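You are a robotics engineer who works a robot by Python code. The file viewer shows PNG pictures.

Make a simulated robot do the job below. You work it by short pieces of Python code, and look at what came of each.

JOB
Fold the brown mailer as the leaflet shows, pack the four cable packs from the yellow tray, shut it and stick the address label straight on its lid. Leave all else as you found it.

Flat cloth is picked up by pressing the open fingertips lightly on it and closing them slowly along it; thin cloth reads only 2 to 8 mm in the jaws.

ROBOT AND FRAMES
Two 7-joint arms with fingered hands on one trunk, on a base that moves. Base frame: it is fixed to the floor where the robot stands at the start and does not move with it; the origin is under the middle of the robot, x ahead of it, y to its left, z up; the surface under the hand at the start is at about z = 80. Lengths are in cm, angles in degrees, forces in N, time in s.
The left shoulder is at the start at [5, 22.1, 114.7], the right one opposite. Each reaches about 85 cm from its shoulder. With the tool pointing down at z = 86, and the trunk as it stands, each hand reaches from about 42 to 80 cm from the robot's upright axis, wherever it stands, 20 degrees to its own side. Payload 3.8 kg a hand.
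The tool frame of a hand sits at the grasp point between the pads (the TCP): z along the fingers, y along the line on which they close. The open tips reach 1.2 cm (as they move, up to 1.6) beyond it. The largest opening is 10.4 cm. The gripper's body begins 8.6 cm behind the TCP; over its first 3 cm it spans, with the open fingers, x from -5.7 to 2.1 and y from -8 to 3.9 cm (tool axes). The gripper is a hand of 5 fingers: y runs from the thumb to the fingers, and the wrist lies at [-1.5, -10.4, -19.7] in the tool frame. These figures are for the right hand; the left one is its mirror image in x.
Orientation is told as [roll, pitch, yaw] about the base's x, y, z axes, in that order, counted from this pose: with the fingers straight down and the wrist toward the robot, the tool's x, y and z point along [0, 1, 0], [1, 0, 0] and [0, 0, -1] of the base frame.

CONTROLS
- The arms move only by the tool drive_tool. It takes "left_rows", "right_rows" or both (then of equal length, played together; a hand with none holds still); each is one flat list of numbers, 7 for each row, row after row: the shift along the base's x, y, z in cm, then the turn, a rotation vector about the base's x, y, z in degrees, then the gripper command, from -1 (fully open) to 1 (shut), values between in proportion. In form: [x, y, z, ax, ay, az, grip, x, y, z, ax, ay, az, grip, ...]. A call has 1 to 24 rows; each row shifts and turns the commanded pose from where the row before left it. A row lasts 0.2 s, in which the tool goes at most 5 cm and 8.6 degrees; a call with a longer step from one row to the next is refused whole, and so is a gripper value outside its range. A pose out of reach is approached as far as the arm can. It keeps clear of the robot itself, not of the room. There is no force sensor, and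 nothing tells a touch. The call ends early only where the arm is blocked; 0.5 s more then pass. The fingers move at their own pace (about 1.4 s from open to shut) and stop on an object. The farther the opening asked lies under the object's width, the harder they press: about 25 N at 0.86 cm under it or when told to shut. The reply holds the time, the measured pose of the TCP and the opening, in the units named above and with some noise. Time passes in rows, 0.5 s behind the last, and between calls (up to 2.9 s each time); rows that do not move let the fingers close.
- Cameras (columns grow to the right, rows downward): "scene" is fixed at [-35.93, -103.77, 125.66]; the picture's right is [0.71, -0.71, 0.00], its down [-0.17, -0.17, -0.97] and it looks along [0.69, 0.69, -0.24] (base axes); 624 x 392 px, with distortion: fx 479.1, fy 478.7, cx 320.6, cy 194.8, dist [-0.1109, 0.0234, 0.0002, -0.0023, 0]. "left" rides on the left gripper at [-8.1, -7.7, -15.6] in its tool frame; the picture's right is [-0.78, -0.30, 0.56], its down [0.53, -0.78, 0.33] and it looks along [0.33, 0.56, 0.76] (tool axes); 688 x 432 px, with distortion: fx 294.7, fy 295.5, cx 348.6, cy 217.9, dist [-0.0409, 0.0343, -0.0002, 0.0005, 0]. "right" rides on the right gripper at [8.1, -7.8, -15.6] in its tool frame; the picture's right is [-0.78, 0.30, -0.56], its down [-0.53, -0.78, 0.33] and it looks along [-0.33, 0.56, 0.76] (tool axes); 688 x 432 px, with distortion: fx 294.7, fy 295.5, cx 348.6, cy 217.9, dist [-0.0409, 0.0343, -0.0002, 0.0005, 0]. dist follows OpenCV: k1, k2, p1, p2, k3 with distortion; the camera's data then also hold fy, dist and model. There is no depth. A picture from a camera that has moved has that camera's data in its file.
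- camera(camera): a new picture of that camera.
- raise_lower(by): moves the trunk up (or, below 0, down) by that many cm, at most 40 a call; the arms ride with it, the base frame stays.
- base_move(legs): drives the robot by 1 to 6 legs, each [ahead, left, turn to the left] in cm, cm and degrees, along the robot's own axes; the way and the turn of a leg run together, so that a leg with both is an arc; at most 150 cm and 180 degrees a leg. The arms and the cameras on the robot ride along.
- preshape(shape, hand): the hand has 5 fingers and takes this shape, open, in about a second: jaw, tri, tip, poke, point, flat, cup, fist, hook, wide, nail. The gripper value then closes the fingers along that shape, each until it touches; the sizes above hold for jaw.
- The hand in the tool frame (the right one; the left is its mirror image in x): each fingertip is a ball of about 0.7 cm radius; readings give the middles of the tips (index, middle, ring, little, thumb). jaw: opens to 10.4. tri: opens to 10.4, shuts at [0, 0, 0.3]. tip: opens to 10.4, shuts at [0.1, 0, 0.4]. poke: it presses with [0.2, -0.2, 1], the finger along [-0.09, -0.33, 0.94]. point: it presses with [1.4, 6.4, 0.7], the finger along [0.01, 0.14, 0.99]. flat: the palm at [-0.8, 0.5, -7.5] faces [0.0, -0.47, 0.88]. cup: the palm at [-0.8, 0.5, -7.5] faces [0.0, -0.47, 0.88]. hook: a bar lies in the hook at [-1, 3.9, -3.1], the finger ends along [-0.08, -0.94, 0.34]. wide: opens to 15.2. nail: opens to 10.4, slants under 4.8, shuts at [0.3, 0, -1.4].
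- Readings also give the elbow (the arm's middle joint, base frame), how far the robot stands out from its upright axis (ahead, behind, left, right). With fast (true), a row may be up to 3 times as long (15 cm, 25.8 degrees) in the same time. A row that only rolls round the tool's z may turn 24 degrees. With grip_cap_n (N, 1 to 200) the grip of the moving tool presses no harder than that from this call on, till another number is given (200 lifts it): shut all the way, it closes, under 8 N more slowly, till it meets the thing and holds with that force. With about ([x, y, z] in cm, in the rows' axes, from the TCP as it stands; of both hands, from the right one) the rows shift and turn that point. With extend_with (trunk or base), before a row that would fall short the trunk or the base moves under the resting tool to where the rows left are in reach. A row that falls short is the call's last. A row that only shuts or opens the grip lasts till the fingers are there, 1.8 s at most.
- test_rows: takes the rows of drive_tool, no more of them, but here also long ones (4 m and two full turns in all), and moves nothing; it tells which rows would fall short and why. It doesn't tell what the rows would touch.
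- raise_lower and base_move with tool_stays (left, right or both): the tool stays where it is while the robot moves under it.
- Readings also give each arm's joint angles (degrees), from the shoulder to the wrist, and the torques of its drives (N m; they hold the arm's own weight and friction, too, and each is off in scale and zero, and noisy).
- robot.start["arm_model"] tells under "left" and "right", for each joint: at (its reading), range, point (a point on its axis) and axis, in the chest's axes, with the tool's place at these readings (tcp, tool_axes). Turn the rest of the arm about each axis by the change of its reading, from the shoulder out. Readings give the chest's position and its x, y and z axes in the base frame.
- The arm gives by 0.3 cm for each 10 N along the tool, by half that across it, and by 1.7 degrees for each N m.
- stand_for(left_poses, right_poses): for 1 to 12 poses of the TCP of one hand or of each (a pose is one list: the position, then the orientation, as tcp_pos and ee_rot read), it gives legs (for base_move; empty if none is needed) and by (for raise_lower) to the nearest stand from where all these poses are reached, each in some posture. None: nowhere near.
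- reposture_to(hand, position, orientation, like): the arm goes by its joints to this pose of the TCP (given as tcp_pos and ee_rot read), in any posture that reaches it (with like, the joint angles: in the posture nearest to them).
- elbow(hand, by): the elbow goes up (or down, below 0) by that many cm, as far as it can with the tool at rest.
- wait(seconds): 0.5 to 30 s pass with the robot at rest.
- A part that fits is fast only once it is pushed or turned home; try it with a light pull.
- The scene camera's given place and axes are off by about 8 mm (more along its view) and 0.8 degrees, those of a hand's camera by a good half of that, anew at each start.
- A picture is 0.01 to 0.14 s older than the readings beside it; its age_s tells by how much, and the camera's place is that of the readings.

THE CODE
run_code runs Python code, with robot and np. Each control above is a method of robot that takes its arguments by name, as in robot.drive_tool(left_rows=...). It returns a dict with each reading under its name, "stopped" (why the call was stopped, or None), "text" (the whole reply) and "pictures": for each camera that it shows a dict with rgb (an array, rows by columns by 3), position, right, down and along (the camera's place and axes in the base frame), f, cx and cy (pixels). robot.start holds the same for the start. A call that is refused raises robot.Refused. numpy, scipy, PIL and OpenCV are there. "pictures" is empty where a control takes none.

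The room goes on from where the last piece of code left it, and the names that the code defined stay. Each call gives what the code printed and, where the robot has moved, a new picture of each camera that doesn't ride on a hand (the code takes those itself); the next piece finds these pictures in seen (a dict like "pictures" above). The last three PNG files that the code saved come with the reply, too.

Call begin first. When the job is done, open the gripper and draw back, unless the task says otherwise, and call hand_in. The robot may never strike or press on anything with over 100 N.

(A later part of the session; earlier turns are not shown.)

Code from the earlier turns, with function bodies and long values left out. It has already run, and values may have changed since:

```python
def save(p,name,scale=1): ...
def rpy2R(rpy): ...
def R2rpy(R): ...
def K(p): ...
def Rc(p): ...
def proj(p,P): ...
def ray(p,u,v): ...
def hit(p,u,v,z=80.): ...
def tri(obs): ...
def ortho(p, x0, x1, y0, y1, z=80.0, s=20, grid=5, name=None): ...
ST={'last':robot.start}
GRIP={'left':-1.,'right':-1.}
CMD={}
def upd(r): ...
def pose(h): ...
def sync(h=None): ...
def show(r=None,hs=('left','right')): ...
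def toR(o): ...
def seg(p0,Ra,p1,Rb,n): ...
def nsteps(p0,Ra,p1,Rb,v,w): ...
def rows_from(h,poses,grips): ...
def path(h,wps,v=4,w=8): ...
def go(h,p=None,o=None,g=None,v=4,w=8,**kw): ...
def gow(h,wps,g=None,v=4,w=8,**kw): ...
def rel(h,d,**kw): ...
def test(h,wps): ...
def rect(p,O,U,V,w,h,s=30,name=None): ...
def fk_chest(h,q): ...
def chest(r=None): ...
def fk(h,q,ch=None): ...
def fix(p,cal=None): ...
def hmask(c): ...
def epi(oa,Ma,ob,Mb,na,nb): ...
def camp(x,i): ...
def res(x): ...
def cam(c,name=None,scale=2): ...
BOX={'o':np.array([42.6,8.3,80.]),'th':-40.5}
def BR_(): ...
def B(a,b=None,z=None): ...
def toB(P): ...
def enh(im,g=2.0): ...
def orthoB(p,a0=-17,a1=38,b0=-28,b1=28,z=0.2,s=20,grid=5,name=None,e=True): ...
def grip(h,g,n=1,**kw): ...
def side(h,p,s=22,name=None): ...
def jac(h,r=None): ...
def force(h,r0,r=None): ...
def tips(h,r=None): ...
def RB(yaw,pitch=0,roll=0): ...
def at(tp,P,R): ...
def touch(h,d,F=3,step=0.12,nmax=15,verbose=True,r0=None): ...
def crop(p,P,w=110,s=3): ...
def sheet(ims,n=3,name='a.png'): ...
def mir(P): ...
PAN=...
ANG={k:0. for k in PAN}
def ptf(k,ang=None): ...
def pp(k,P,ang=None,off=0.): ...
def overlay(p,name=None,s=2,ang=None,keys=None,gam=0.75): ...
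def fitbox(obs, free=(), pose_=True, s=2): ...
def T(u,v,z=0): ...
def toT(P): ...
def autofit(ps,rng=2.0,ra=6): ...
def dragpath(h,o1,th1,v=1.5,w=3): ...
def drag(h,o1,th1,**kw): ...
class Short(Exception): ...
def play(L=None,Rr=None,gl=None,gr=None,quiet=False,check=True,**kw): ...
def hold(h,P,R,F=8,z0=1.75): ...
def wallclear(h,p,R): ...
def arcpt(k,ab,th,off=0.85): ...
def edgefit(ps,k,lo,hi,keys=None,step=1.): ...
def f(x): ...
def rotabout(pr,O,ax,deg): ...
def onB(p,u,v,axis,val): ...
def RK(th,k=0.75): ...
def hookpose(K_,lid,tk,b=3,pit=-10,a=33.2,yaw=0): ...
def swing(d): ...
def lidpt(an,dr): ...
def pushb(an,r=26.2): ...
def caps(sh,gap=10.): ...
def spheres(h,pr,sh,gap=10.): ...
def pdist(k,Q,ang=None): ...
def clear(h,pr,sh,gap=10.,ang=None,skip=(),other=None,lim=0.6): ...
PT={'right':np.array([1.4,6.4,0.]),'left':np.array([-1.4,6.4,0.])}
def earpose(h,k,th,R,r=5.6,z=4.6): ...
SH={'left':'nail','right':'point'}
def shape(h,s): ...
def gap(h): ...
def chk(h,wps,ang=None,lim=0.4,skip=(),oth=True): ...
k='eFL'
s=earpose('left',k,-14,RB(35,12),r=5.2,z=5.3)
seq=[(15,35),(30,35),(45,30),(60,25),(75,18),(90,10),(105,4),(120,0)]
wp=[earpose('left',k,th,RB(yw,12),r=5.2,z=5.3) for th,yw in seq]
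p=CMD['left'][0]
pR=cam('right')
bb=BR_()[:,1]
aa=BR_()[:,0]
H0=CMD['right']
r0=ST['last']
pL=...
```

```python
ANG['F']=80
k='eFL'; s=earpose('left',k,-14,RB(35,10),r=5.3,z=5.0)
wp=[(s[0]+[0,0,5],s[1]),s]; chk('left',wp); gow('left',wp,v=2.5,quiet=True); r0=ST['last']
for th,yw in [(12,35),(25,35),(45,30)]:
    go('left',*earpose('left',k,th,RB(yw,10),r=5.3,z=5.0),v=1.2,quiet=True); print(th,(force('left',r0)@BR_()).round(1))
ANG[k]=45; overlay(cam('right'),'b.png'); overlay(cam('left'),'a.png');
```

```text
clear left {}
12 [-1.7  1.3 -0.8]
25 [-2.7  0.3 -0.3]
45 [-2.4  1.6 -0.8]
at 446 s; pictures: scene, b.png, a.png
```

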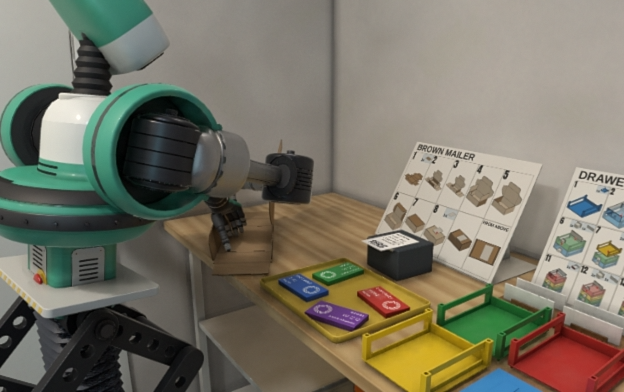

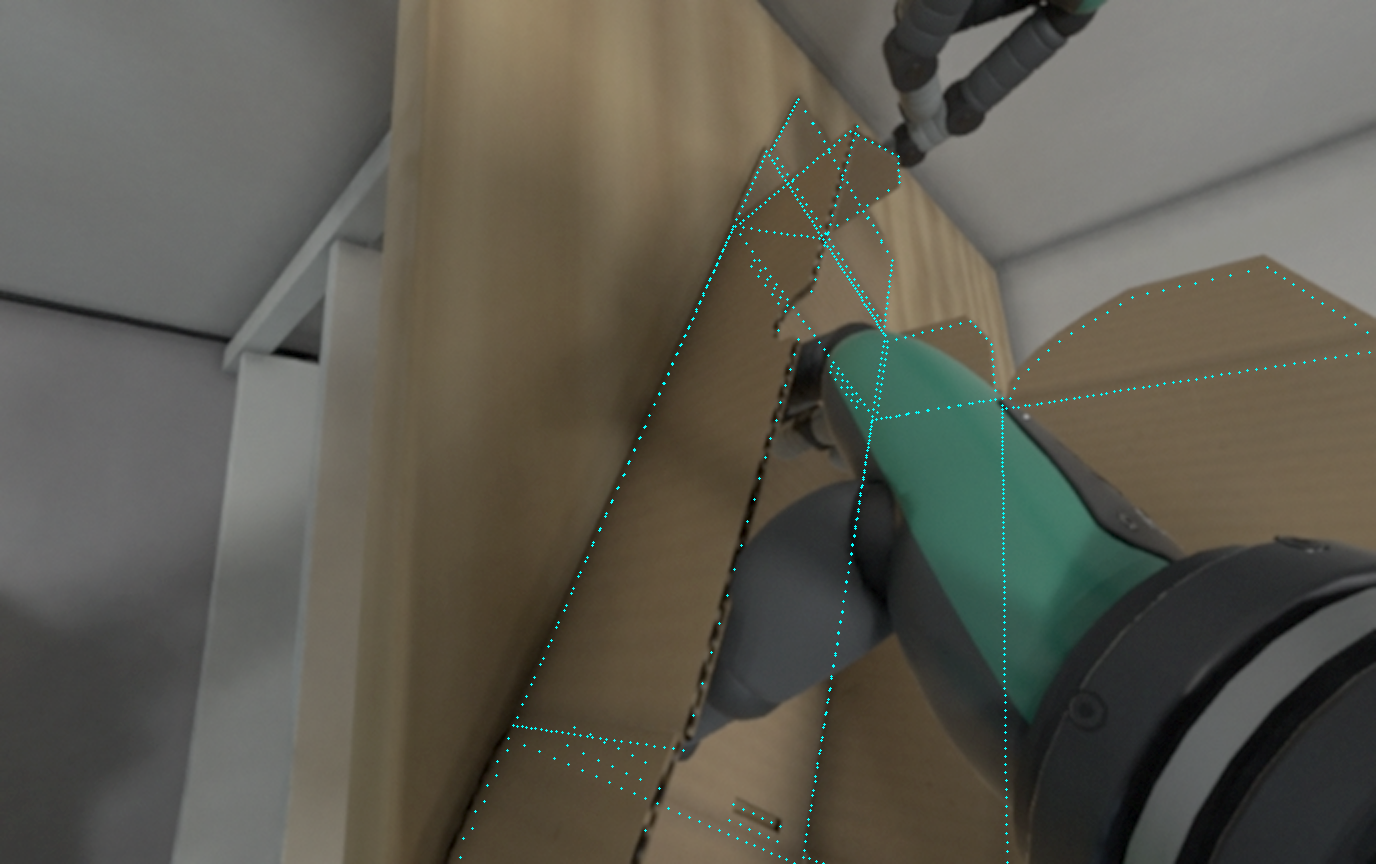

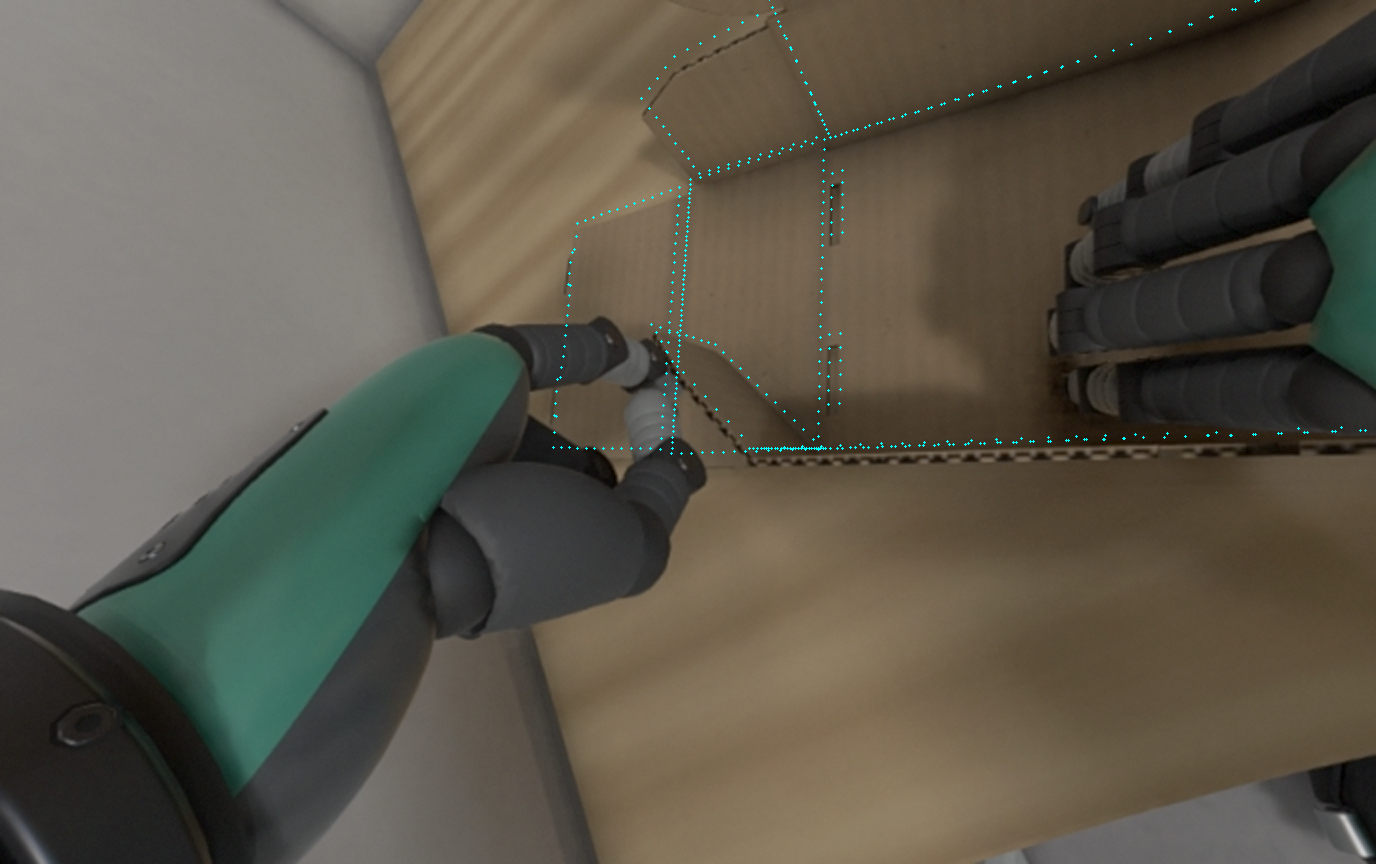

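```python
for th,yw in [(60,25),(75,18),(90,10),(105,4),(115,0),(122,0)]:
    w=earpose('left',k,th,RB(yw,10),r=5.3,z=5.0); c=clear('left',w,'point',ang=dict(ANG,**{k:th}),other=(CMD['right'],'jaw',10),lim=0.2)
    go('left',*w,v=1.2,quiet=True); print(th,(force('left',r0)@BR_()).round(1),c)
ANG[k]=122; overlay(cam('left'),'b.png')
wp=[earpose('left',k,th,RB(yw,10),r=5.3,z=5.0) for th,yw in [(105,4),(88,10),(72,15)]]; wp.append((wp[-1][0]+[0,0,5],wp[-1][1])); wp.append((B(-4,15,14),RB(15,5)))
gow('left',wp,v=1.8,quiet=True)
pL=cam('left'); autofit([pL],rng=0.6,ra=1.5); ANG[k]=90; overlay(pL,'a.png');
```

```text
60 [-2.7  1.6 -0.7] {'idx/eFL': -0.1}
75 [-2.3  2.  -1.5] {'idx/eFL': -0.1}
90 [-2.3  3.  -1.1] {'idx/eFL': -0.1}
105 [-2.   3.4 -1.8] {'idx/eFL': -0.1}
115 [-1.6  2.9 -0.5] {'idx/eFL': -0.1}
122 [-1.   3.5 -1.6] {'idx/eFL': -0.1}
box [ 39.4    3.89 -40.08] T [14.9  6.2  0. ] score 1.37
at 457 s; pictures: scene, b.png, a.png
```

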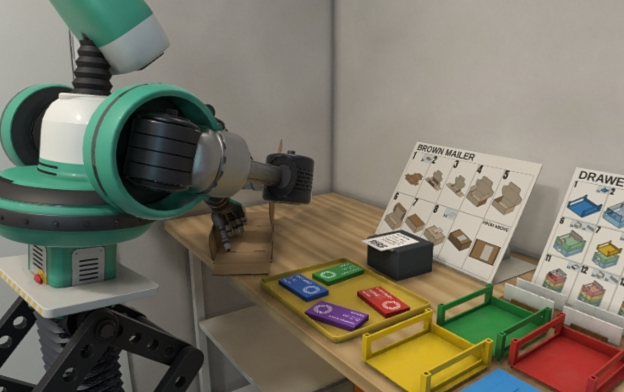

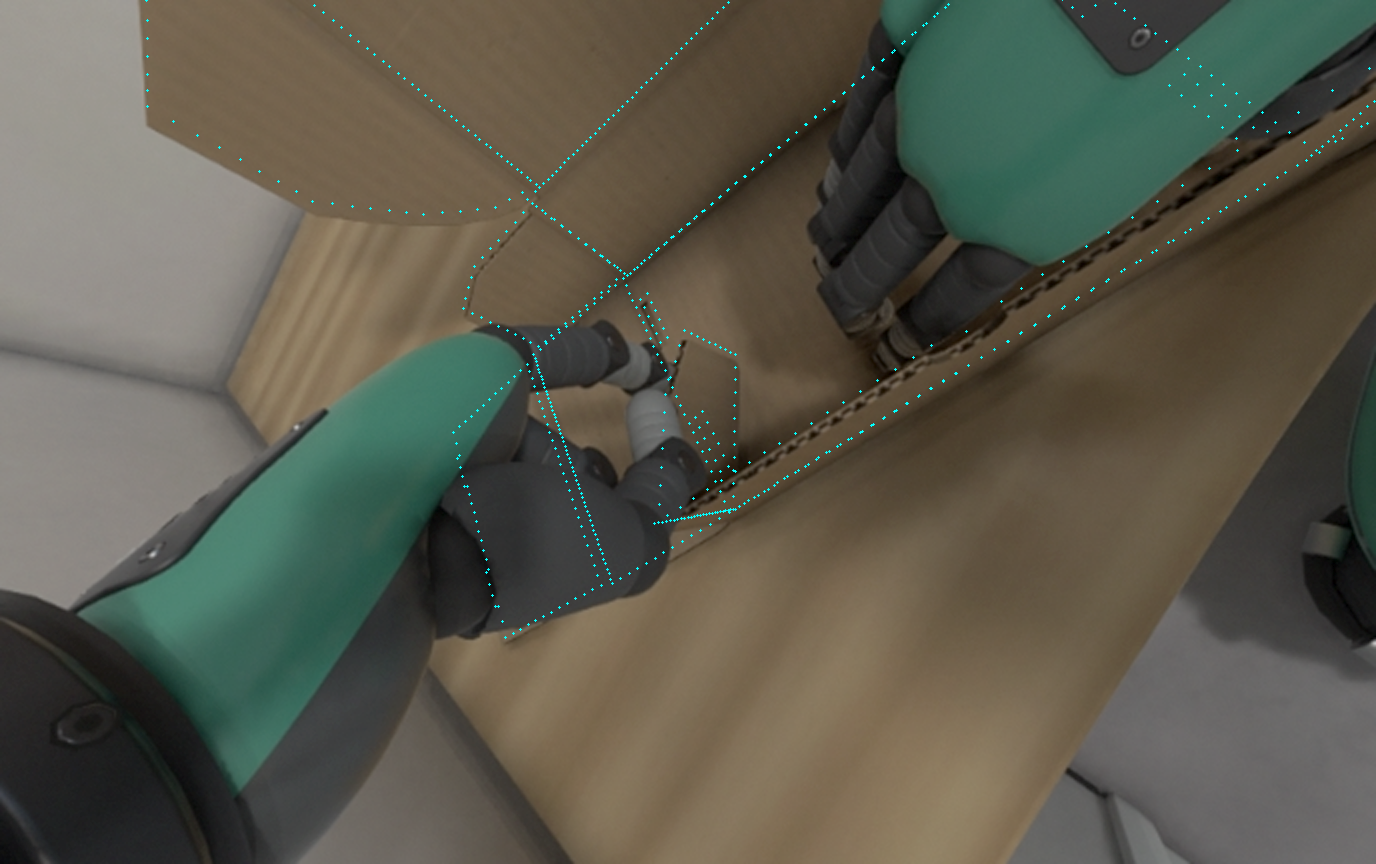

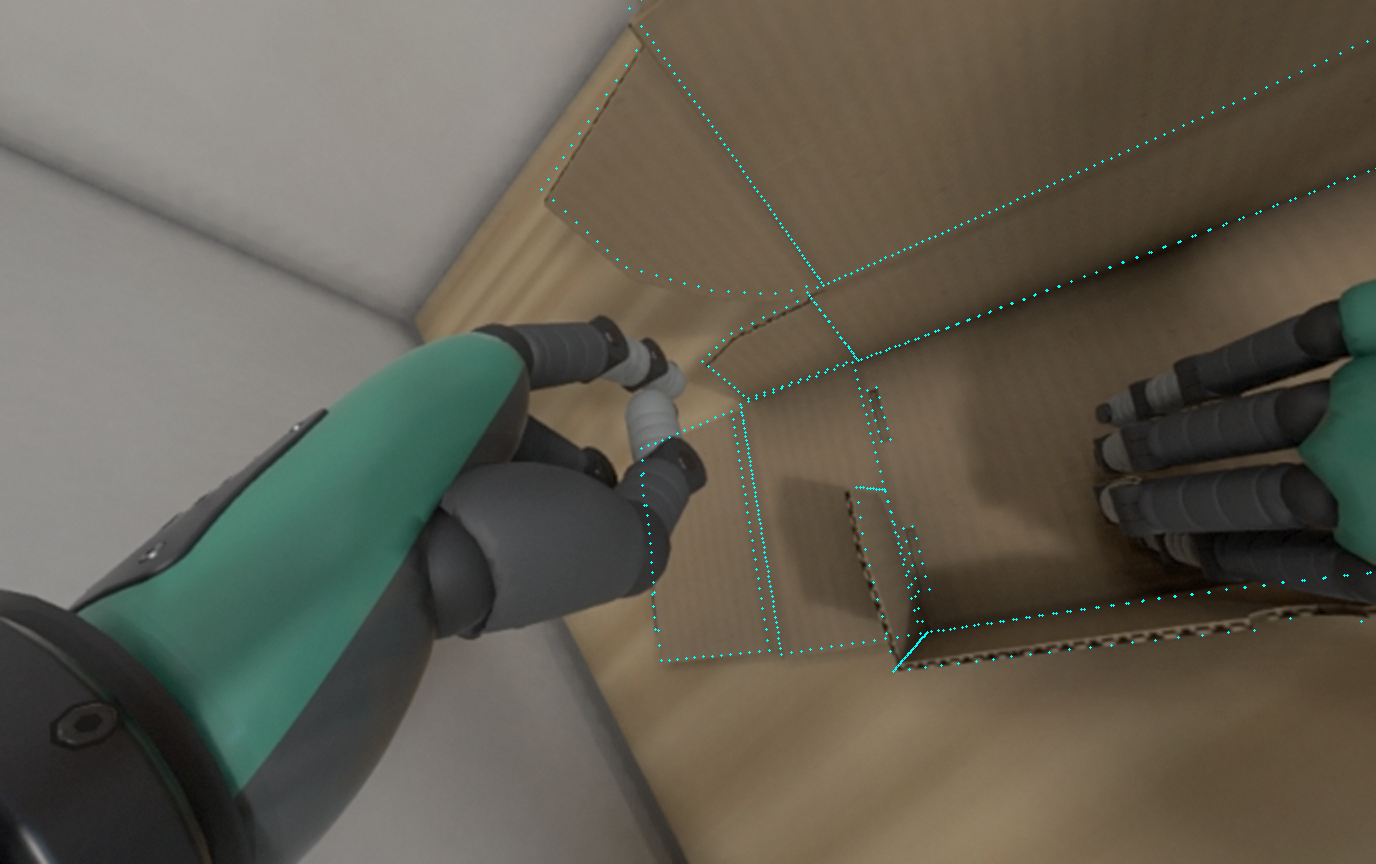

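```python
wp=[earpose('left',k,th,RB(yw,10),r=5.3,z=5.0) for th,yw in [(72,15),(88,10),(105,4),(116,0),(125,0)]]
gow('left',[(wp[0][0]+[0,0,4],wp[0][1])]+wp,v=1.5,quiet=True)
wp=[earpose('left',k,th,RB(yw,10),r=5.3,z=5.0) for th,yw in [(105,4),(88,10),(75,15)]]; wp.append((wp[-1][0]+[0,0,5],wp[-1][1])); wp.append((B(-4,15,14),RB(15,5)))
gow('left',wp,v=1.8,quiet=True)
go('right',*H0,w=3,quiet=True); rel('right',[0,0,1.8],quiet=True)
pL=cam('left'); pR=cam('right'); autofit([pL,pR],rng=0.6,ra=1.5); ANG['F']=90; overlay(pL,'a.png'); overlay(pR,'b.png')
for a in (1.0,1.5,2.0):
  for d in (0,8,15):
    pr=rotabout((B(a,-4,1.3),RB(90)),B(a+1,0,0.5),bb,d); print(a,d,{q:v for q,v in clear('right',pr,'jaw',10,lim=0.5).items() if 'base' not in q and 'TABLE' not in q})
```

```text
box [ 39.58   3.5  -38.88] T [15.1  5.9  0. ] score 3.67
1.0 0 {}
1.0 8 {'wrist/lid': 0.2, 'j6/lid': 0.4, 'palm/lid': -0.3, 'fing/lid': 0.5, 'wrist/DR': -0.8, 'j6/DR': -2.0, 'palm/DR': -0.2}
1.0 15 {'palm/K': -0.5, 'fing/K': -0.4, 'wrist/lid': -1.5, 'j6/lid': -0.7, 'palm/lid': -1.8, 'fing/lid': -0.5, 'j6/tuck': -0.2, 'wrist/DR': -3.1, 'j6/DR': -3.9, 'palm/DR': -1.2}
1.5 0 {'j6/DR': 0.2}
1.5 8 {'palm/K': 0.3, 'fing/K': 0.0, 'wrist/lid': -0.3, 'j6/lid': 0.1, 'palm/lid': -0.8, 'fing/lid': -0.0, 'j6/tuck': 0.5, 'wrist/DR': -1.3, 'j6/DR': -2.4, 'palm/DR': -0.6}
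1.5 15 {'palm/K': -0.6, 'fing/K': -0.9, 'wrist/lid': -2.0, 'j6/lid': -0.8, 'palm/lid': -1.8, 'fing/lid': -1.0, 'j6/tuck': -0.3, 'wrist/DR': -3.6, 'j6/DR': -3.9, 'palm/DR': -1.0}
2.0 0 {'fing/K': 0.2, 'palm/lid': 0.1, 'j6/DR': -0.2}
2.0 8 {'palm/K': 0.1, 'fing/K': -0.5, 'wrist/lid': -0.7, 'j6/lid': -0.2, 'palm/lid': -1.3, 'fing/lid': -0.5, 'j6/tuck': 0.2, 'wrist/DR': -1.8, 'j6/DR': -2.7, 'palm/DR': -1.0}
2.0 15 {'palm/K': -0.5, 'fing/K': -1.0, 'wrist/lid': -2.4, 'j6/lid': -0.9, 'palm/lid': -1.5, 'fing/lid': -0.7, 'j6/tuck': -0.4, 'wrist/DR': -3.7, 'j6/DR': -3.7, 'palm/DR': -0.6}
at 468 s; pictures: scene, a.png, b.png
```

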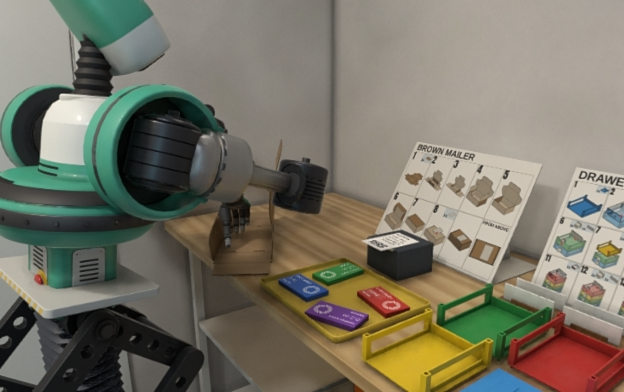

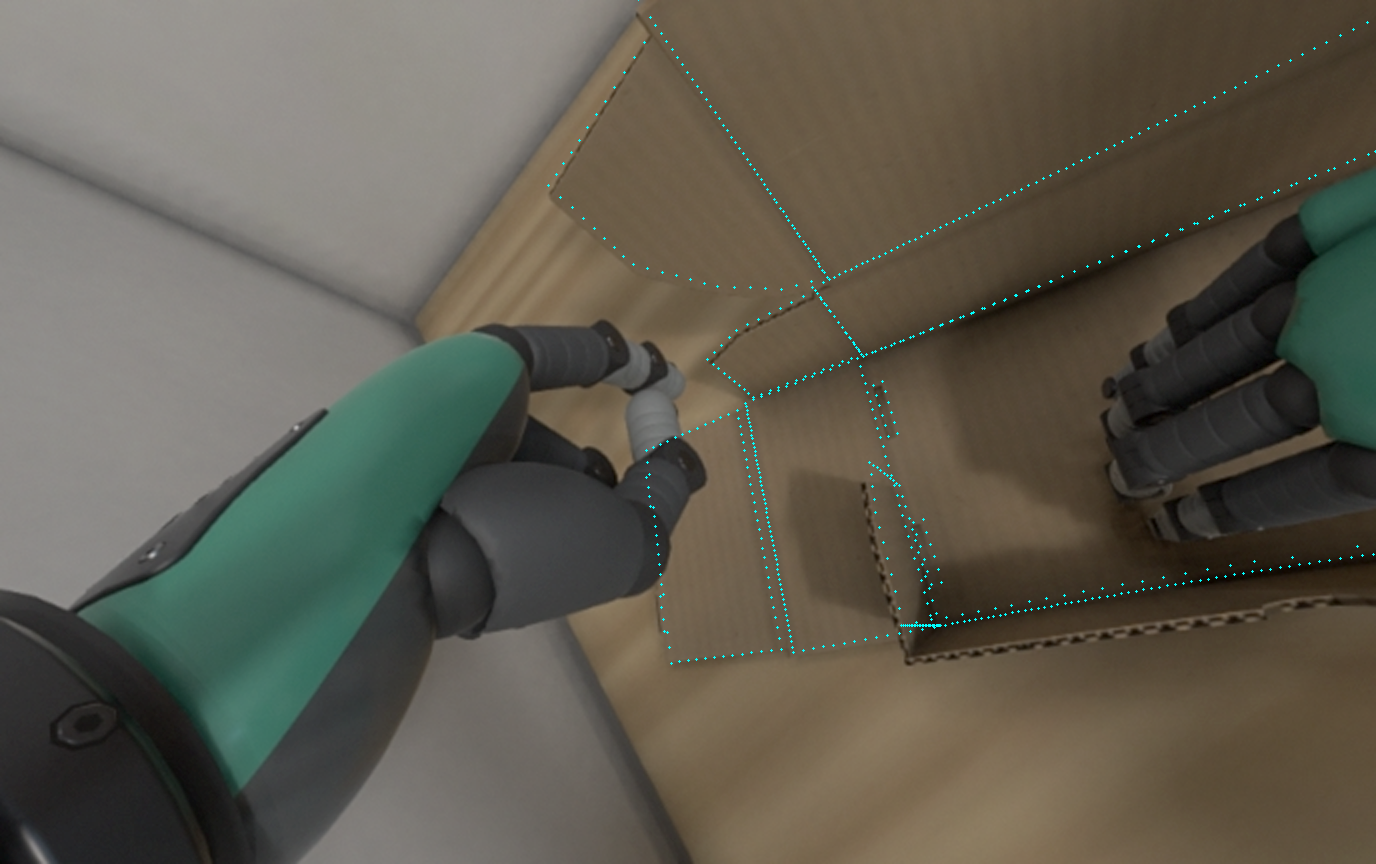

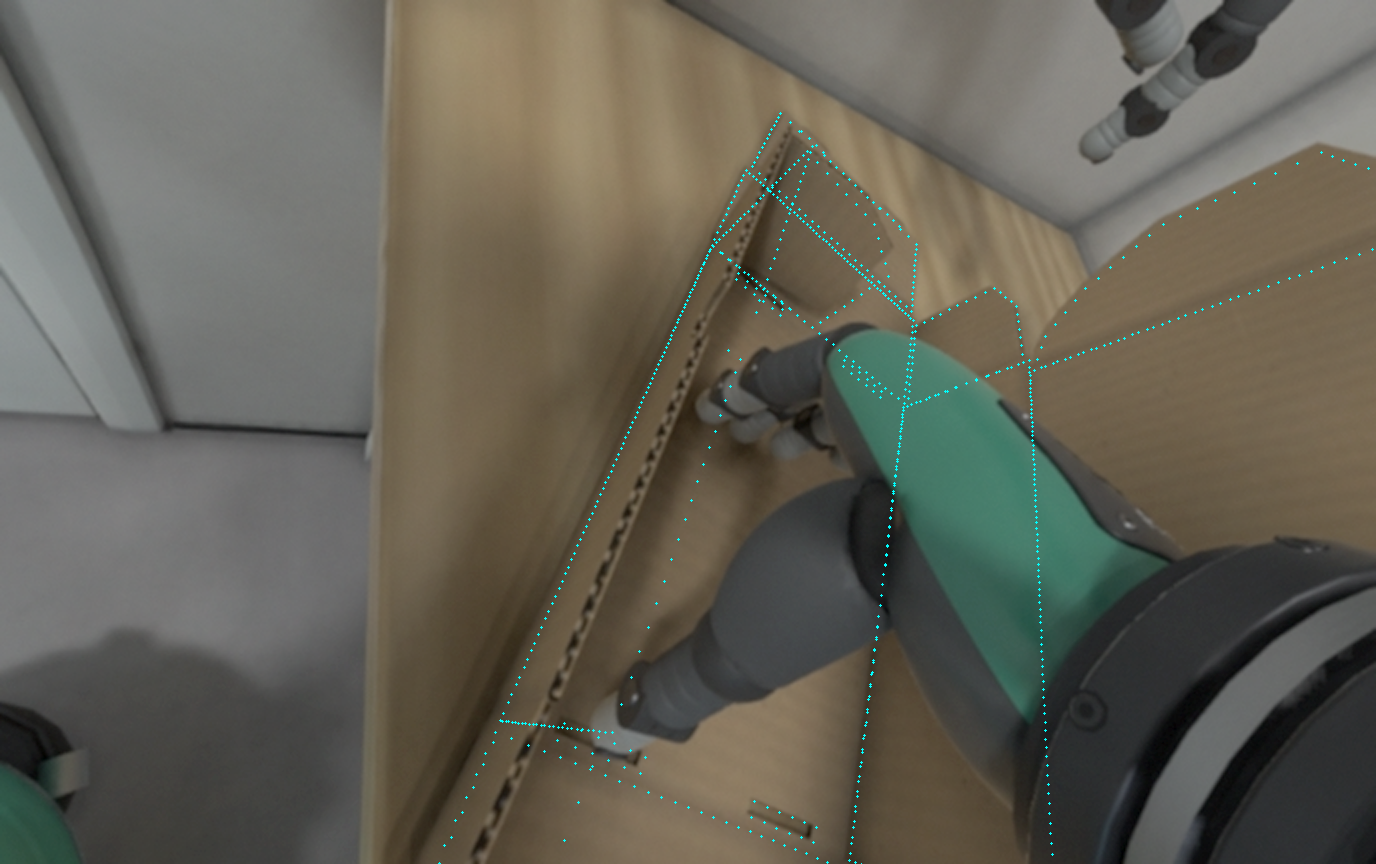

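```python
import inspect
print(BOX, ANG)
print(PAN)
pl=cam('left','l.png'); pr=cam('right','r.png'); ps=cam('scene','s.png')
show()
```

```text
{'o': array([39.5764084 ,  3.50132987, 80.        ]), 'th': -38.88247846586776} {'base': 0.0, 'F': 90, 'K': 85, 'lid': 0, 'tuck': -10, 'eFL': 90, 'eKL': 0.0, 'SL': 0.0, 'PL': 0.0, 'IL': 0.0, 'DL': 0.0, 'eFR': 0.0, 'eKR': 0.0, 'SR': 0.0, 'PR': 0.0, 'IR': 0.0, 'DR': np.float64(11.359391954618722)}
{'base': (None, None, None, [(-7.15, -11.3), (-7.15, 11.3), (7.15, 11.3), (7.15, -11.3)]), 'F': ('base', (-7.15, 0), (0, 1), [(-7.15, -11), (-14.3, -11), (-14.3, -1), (-13.3, 0), (-14.3, 1), (-14.3, 11), (-7.15, 11)]), 'K': ('base', (7.15, 0), (0, -1), [(7.15, -11), (14.2, -11), (14.2, 11), (7.15, 11)]), 'lid': ('K', (14.2, 0), (0, -1), [(14.2, -10.2), (28.1, -10.2), (28.1, 10.2), (14.2, 10.2)]), 'tuck': ('lid', (28.1, 0), (0, -1), [(28.1, -9.8), (33, -9.6), (34.5, -8), (34.5, 8), (33, 9.6), (28.1, 9.8)]), 'eFL': ('F', (0, 11), (1, 0), [(-7.4, 11), (-7.4, 17.75), (-12.4, 17.75), (-13.7, 15.3), (-14.0, 11)]), 'eKL': ('K', (0, 11), (1, 0), [(7.4, 11), (7.4, 17.75), (12.5, 17.75), (13.7, 15.3), (13.9, 11)]), 'SL': ('base', (0, 11.3), (1, 0), [(-7.15, 11.3), (-7.15, 18.4), (7.15, 18.4), (7.15, 11.3)]), 'PL': ('SL', (0, 18.4), (1, 0), [(-6.9, 18.4), (-6.9, 19.05), (6.9, 19.05), (6.9, 18.4)]), 'IL': ('PL', (0, 19.05), (1, 0), [(-6.9, 19.05), (-6.6, 26), (-4.9, 26), (-4.8, 26.2), (-2.8, 26.2), (-2.7, 26), (2.7, 26), (2.8, 26.2), (4.8, 26.2), (4.9, 26), (6.6, 26), (6.9, 19.05)]), 'DL': ('lid', (0, 10.2), (1, 0), [(14.4, 10.2), (15.0, 12.2), (17, 14.4), (20.4, 16.5), (25.3, 16.4), (27.3, 10.2)]), 'eFR': ('F', (0, -11), (-1, 0), [(-7.4, -11), (-7.4, -17.75), (-12.4, -17.75), (-13.7, -15.3), (-14.0, -11)]), 'eKR': ('K', (0, -11), (-1, 0), [(7.4, -11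), (7.4, -17.75), (12.5, -17.75), (13.7, -15.3), (13.9, -11)]), 'SR': ('base', (0, -11.3), (-1, 0), [(-7.15, -11.3), (-7.15, -18.4), (7.15, -18.4), (7.15, -11.3)]), 'PR': ('SR', (0, -18.4), (-1, 0), [(-6.9, -18.4), (-6.9, -19.05), (6.9, -19.05), (6.9, -18.4)]), 'IR': ('PR', (0, -19.05), (-1, 0), [(-6.9, -19.05), (-6.6, -26), (-4.9, -26), (-4.8, -26.2), (-2.8, -26.2), (-2.7, -26), (2.7, -26), (2.8, -26.2), (4.8, -26.2), (4.9, -26), (6.6, -26), (6.9, -19.05)]), 'DR': ('lid', (0, -10.2), (-1, 0), [(14.4, -10.2), (15.0, -12.2), (17, -14.4), (20.4, -16.5), (25.3, -16.4), (27.3, -10.2)])}
t 467.8 stopped None
  left [45.93, 18.09, 94.11] [0.0, 5.0, -24.6] gap 9.6 err [-0.07  0.14  0.11] q [60.8, 46.1, -31.3, 79.2, 66.1, -80.7, -15.0] elb [7.42, 25.1, 104.12]
  right [33.23, 3.07, 82.42] [0.0, -0.3, 50.3] gap 9.53 err [-0.35 -0.04  0.12] q [78.6, 6.5, -90.5, 86.2, 46.3, -56.7, 43.3] elb [22.27, -38.09, 105.18]
at 468 s; pictures: l.png, r.png, s.png
```

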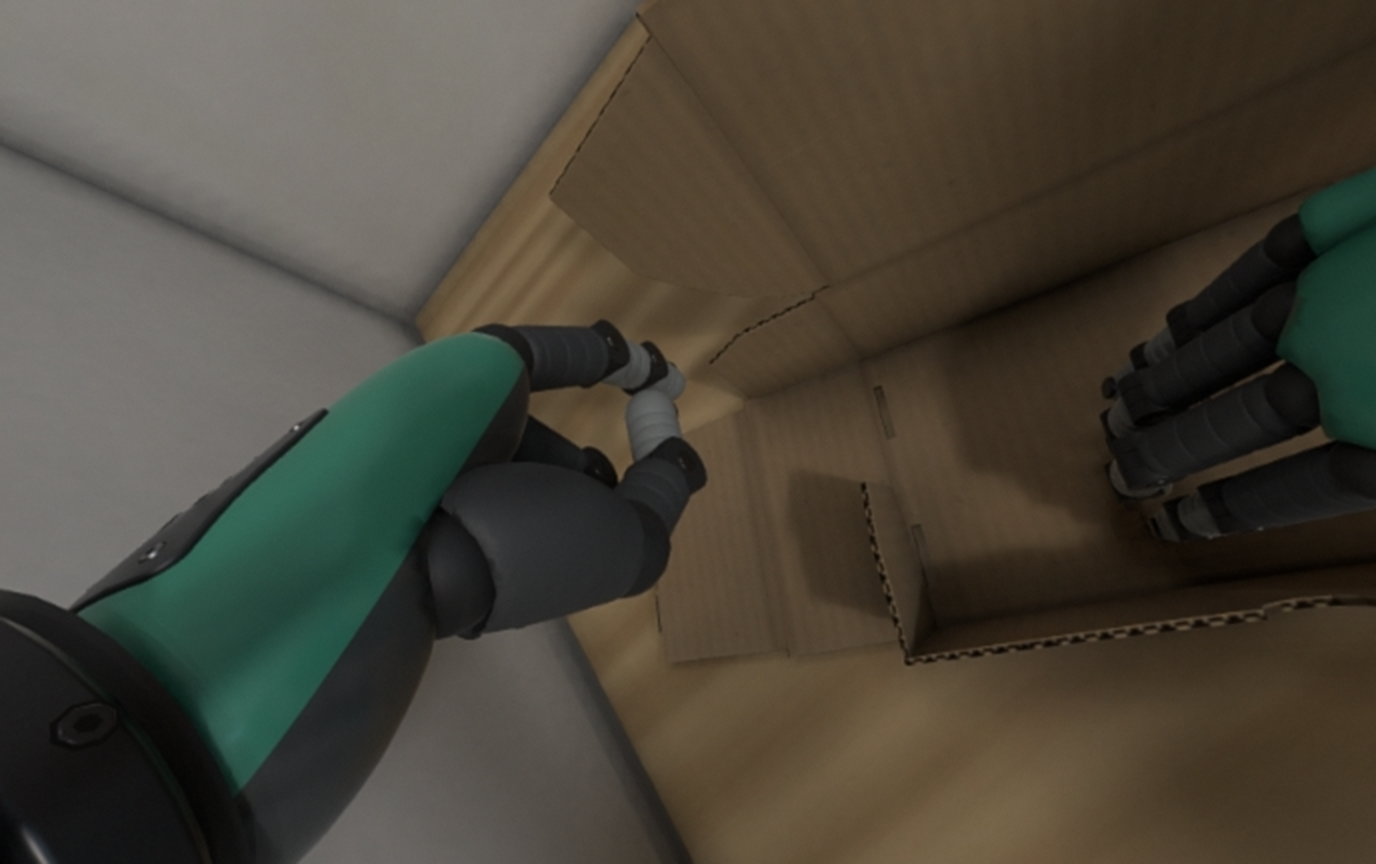

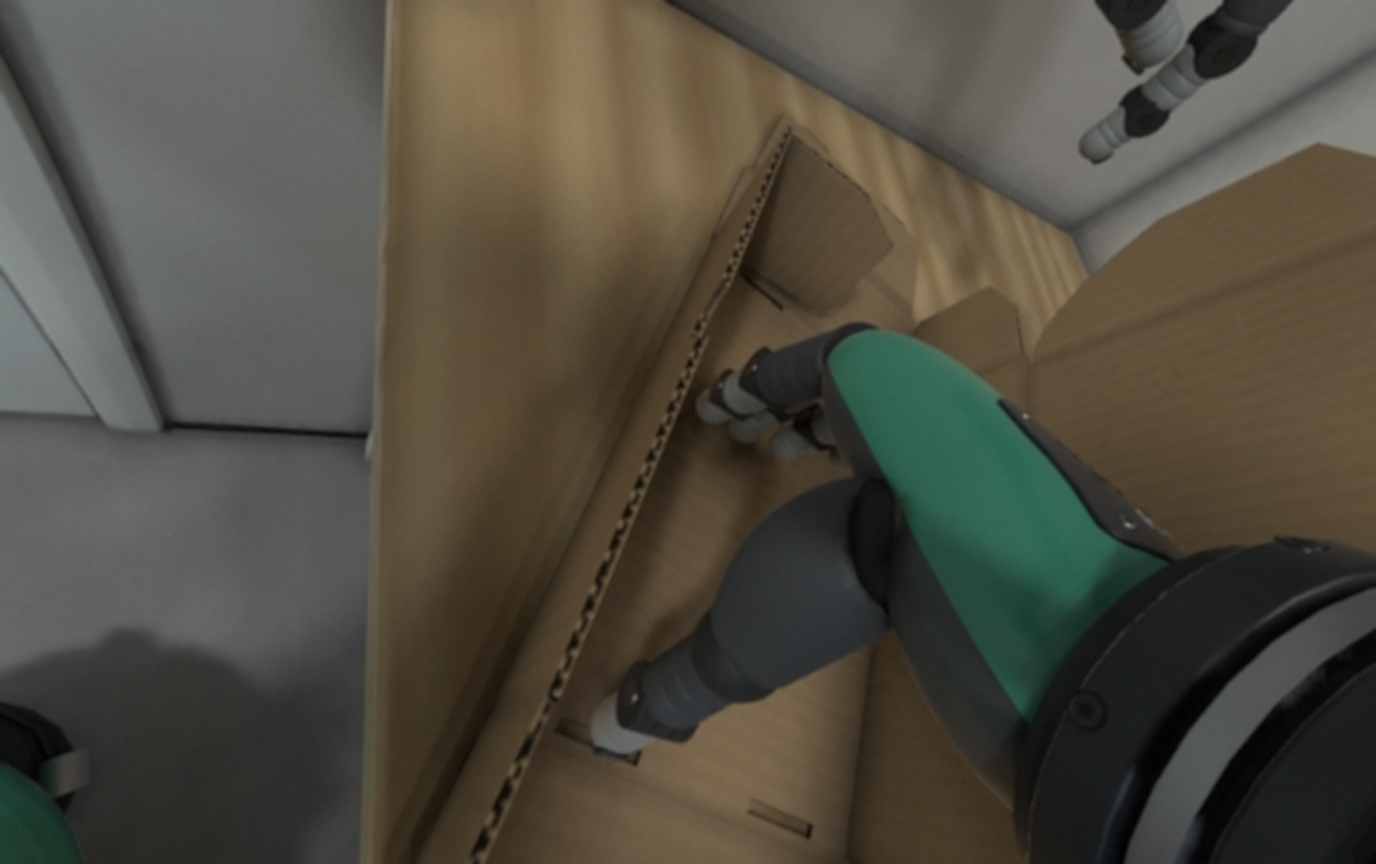

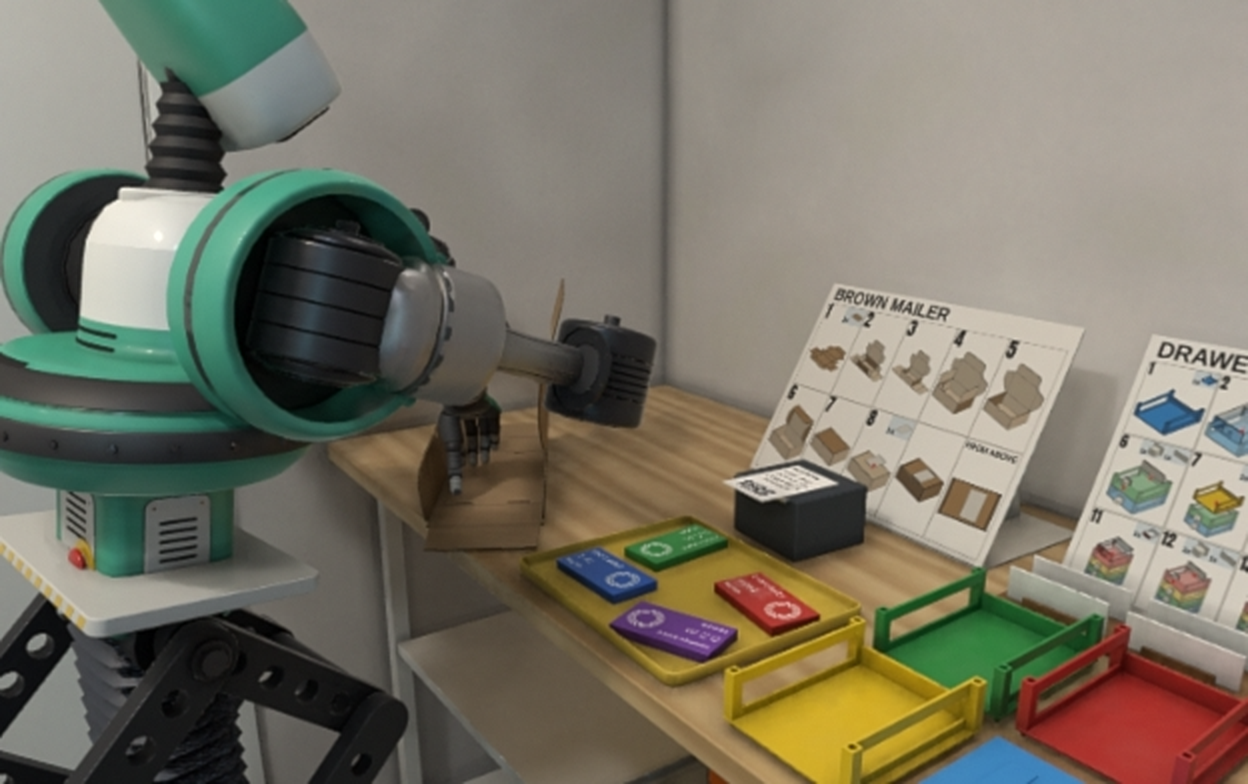

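```python
ANG['F']=81
overlay(pl,'l.png'); overlay(pr,'r.png'); overlay(ps,'s.png')
print(PT, CMD, GRIP, SH)
```

```text
{'right': array([1.4, 6.4, 0. ]), 'left': array([-1.4,  6.4,  0. ])} {'left': (array([45.99896996, 17.94505868, 94.        ]), array([[ 4.23836775e-01,  9.02291978e-01, -7.89403193e-02],
       [ 9.05738587e-01, -4.22223948e-01,  3.69398089e-02],
       [ 1.34834285e-17, -8.71557427e-02, -9.96194698e-01]])), 'right': (array([33.58464289,  3.11108156, 82.3       ]), array([[-7.70709858e-01,  6.37186249e-01, -6.32954607e-18],
       [ 6.37186249e-01,  7.70709858e-01, -3.43414988e-17],
       [-3.90294677e-17, -2.43575328e-17, -1.00000000e+00]]))} {'left': -1.0, 'right': -1.0} {'left': 'point', 'right': 'jaw'}
at 468 s; pictures: l.png, r.png, s.png
```

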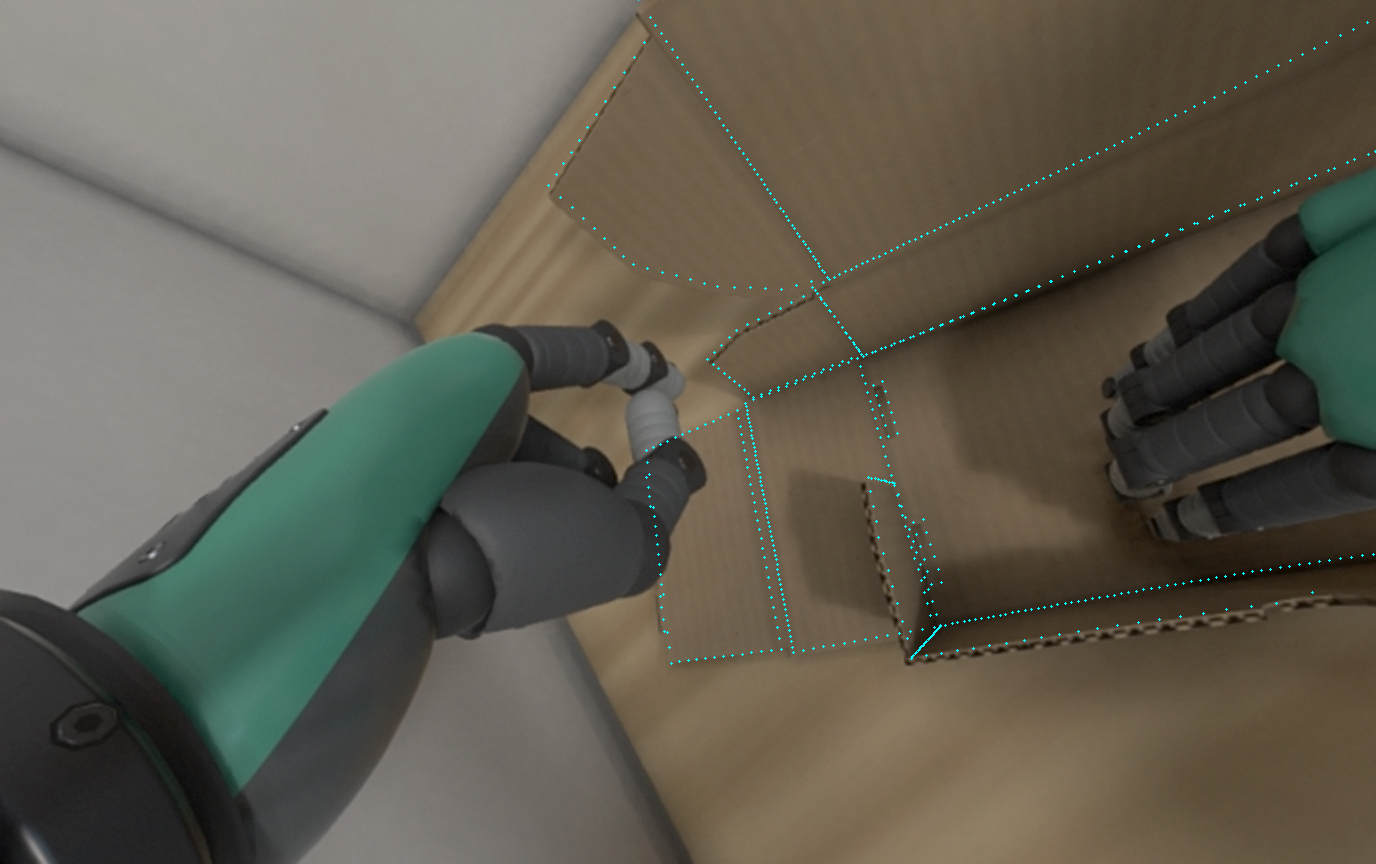

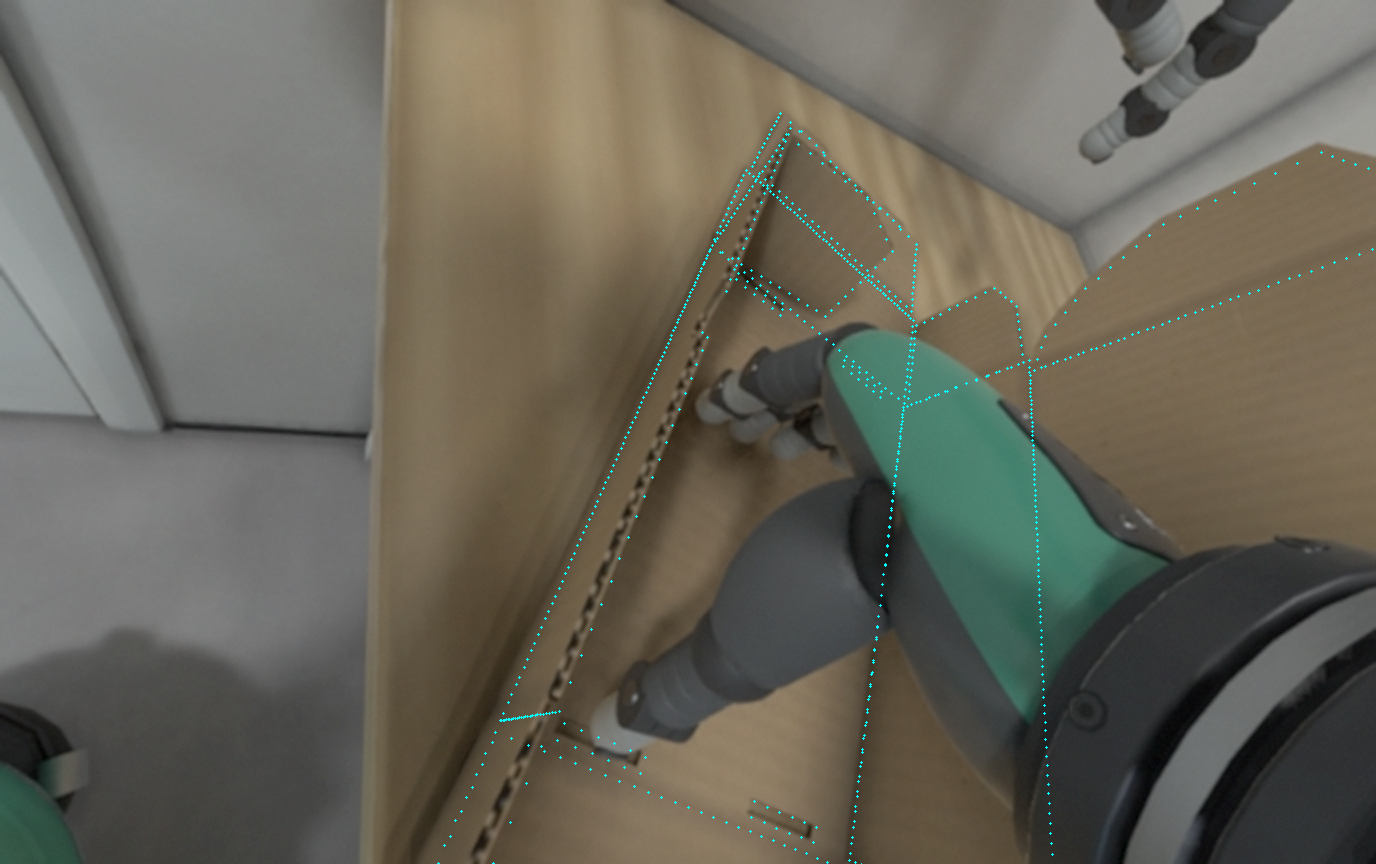

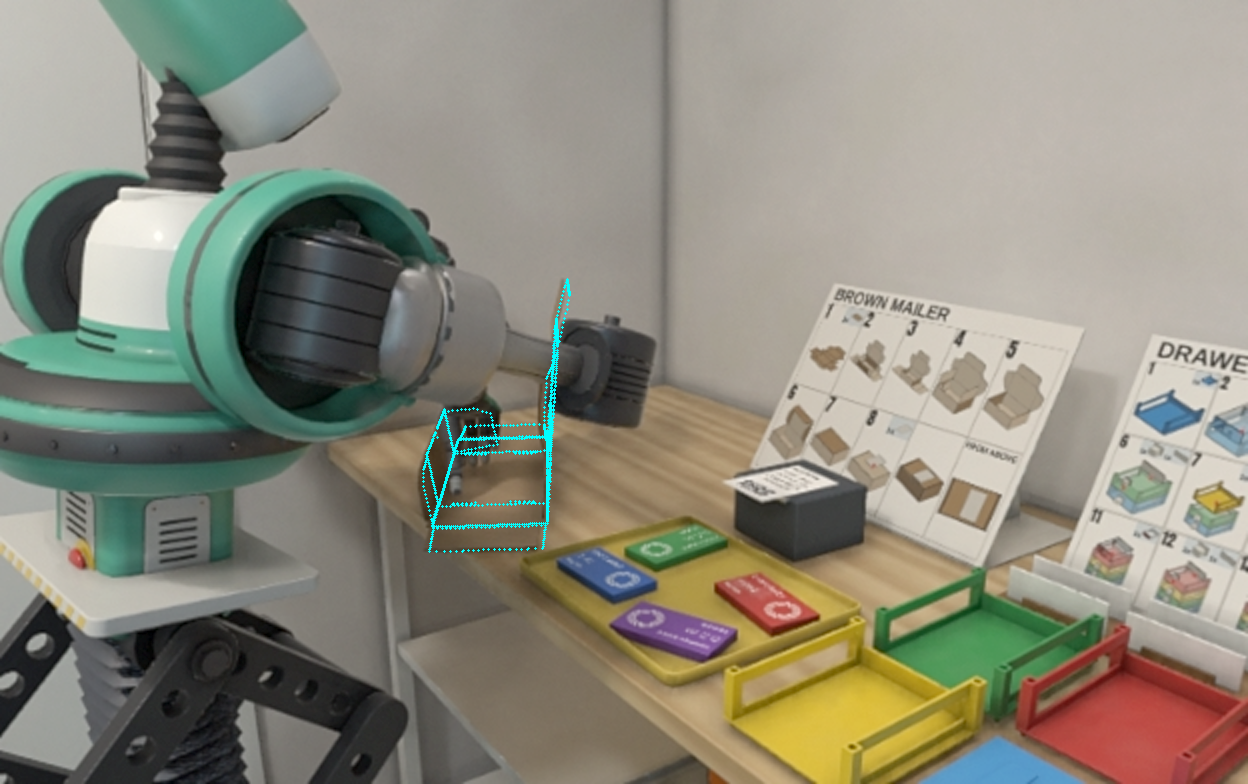

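```python
for yaw in (90,75,60):
  for a in (0.5,1.0,1.5,2.0):
    print(yaw,a,clear('right',(B(a,-4,1.3),RB(yaw)),'jaw',10,lim=0.5))
```

```text
90 0.5 {'idx/base': -0.2, 'thumb/base': -0.1, 'fing/base': -0.2, 'TABLE/idx': 0.1}
90 1.0 {'idx/base': -0.2, 'thumb/base': -0.1, 'fing/base': -0.2, 'TABLE/idx': 0.1}
90 1.5 {'idx/base': -0.2, 'thumb/base': -0.1, 'fing/base': -0.2, 'j6/DR': 0.2, 'TABLE/idx': 0.1}
90 2.0 {'idx/base': -0.2, 'thumb/base': -0.1, 'fing/base': -0.2, 'fing/K': 0.2, 'palm/lid': 0.1, 'j6/DR': -0.2, 'TABLE/idx': 0.1}
75 0.5 {'idx/base': -0.2, 'thumb/base': -0.1, 'fing/base': -0.2, 'fing/K': 0.4, 'TABLE/idx': 0.1}
75 1.0 {'idx/base': -0.2, 'thumb/base': -0.1, 'fing/base': -0.2, 'fing/K': -0.1, 'fing/lid': 0.4, 'TABLE/idx': 0.1}
75 1.5 {'idx/base': -0.2, 'thumb/base': -0.1, 'fing/base': -0.2, 'fing/K': -0.6, 'palm/lid': 0.1, 'fing/lid': -0.1, 'TABLE/idx': 0.1}
75 2.0 {'idx/base': -0.2, 'thumb/base': -0.1, 'fing/base': -0.2, 'fing/K': -1.0, 'palm/lid': -0.4, 'fing/lid': -0.6, 'TABLE/idx': 0.1}
60 0.5 {'idx/base': -0.2, 'thumb/base': -0.1, 'fing/base': -0.2, 'fing/K': -0.6, 'fing/lid': 0.1, 'TABLE/idx': 0.1}
60 1.0 {'idx/base': -0.2, 'thumb/base': -0.1, 'fing/base': -0.2, 'fing/K': -1.0, 'palm/lid': 0.4, 'fing/lid': -0.4, 'TABLE/idx': 0.1}
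60 1.5 {'idx/base': -0.2, 'thumb/base': -0.1, 'fing/base': -0.2, 'fing/K': -1.0, 'palm/lid': -0.1, 'fing/lid': -0.8, 'TABLE/idx': 0.1}
60 2.0 {'idx/base': -0.2, 'thumb/base': -0.1, 'fing/base': -0.2, 'fing/K': -0.9, 'palm/lid': -0.6, 'fing/lid': -0.9, 'TABLE/idx': 0.1}
at 468 s; pictures: none, as the robot has not moved
```

```python
w=[(B(-2.5,-3.5,2.5),RB(90)),(B(-0.3,-3,2.2),RB(70))]
chk('right',w,lim=0.6)
for a in (0,0.3,0.6,0.9): print(a,clear('right',(B(a,-3,1.3),RB(70)),'jaw',10,lim=0.6))
gow('right',w,v=2)
pl=cam('left'); pr=cam('right')
overlay(pl,'l.png',keys=['K','lid','base']); overlay(pr,'r.png',keys=['K','lid','base','DR'])
print(toB(tips('right')).round(1))
```

```text
clear right {}
0 {'idx/base': -0.2, 'thumb/base': -0.1, 'fing/base': -0.2, 'fing/K': 0.5, 'TABLE/idx': 0.1}
0.3 {'idx/base': -0.2, 'thumb/base': -0.1, 'fing/base': -0.2, 'fing/K': 0.2, 'TABLE/idx': 0.1}
0.6 {'idx/base': -0.2, 'thumb/base': -0.1, 'fing/base': -0.2, 'fing/K': -0.1, 'fing/lid': 0.4, 'TABLE/idx': 0.1}
0.9 {'idx/base': -0.2, 'thumb/base': -0.1, 'fing/base': -0.2, 'fing/K': -0.4, 'palm/lid': 0.6, 'fing/lid': 0.2, 'TABLE/idx': 0.1}
t 469.5 stopped None
  right [37.12, 1.46, 82.17] [0.1, 0.0, 31.1] gap 10.12 err [-0.34  0.11 -0.03] q [78.2, 4.7, -89.5, 82.0, 39.3, -64.7, 59.9] elb [22.12, -37.39, 105.34]
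[[ 0.8  2.5  1.9]
 [ 2.5  2.   1.7]
 [ 3.9  1.5  2.1]
 [ 5.4  0.6  4.1]
 [-2.7 -8.7  2. ]]
at 469 s; pictures: scene, l.png, r.png
```

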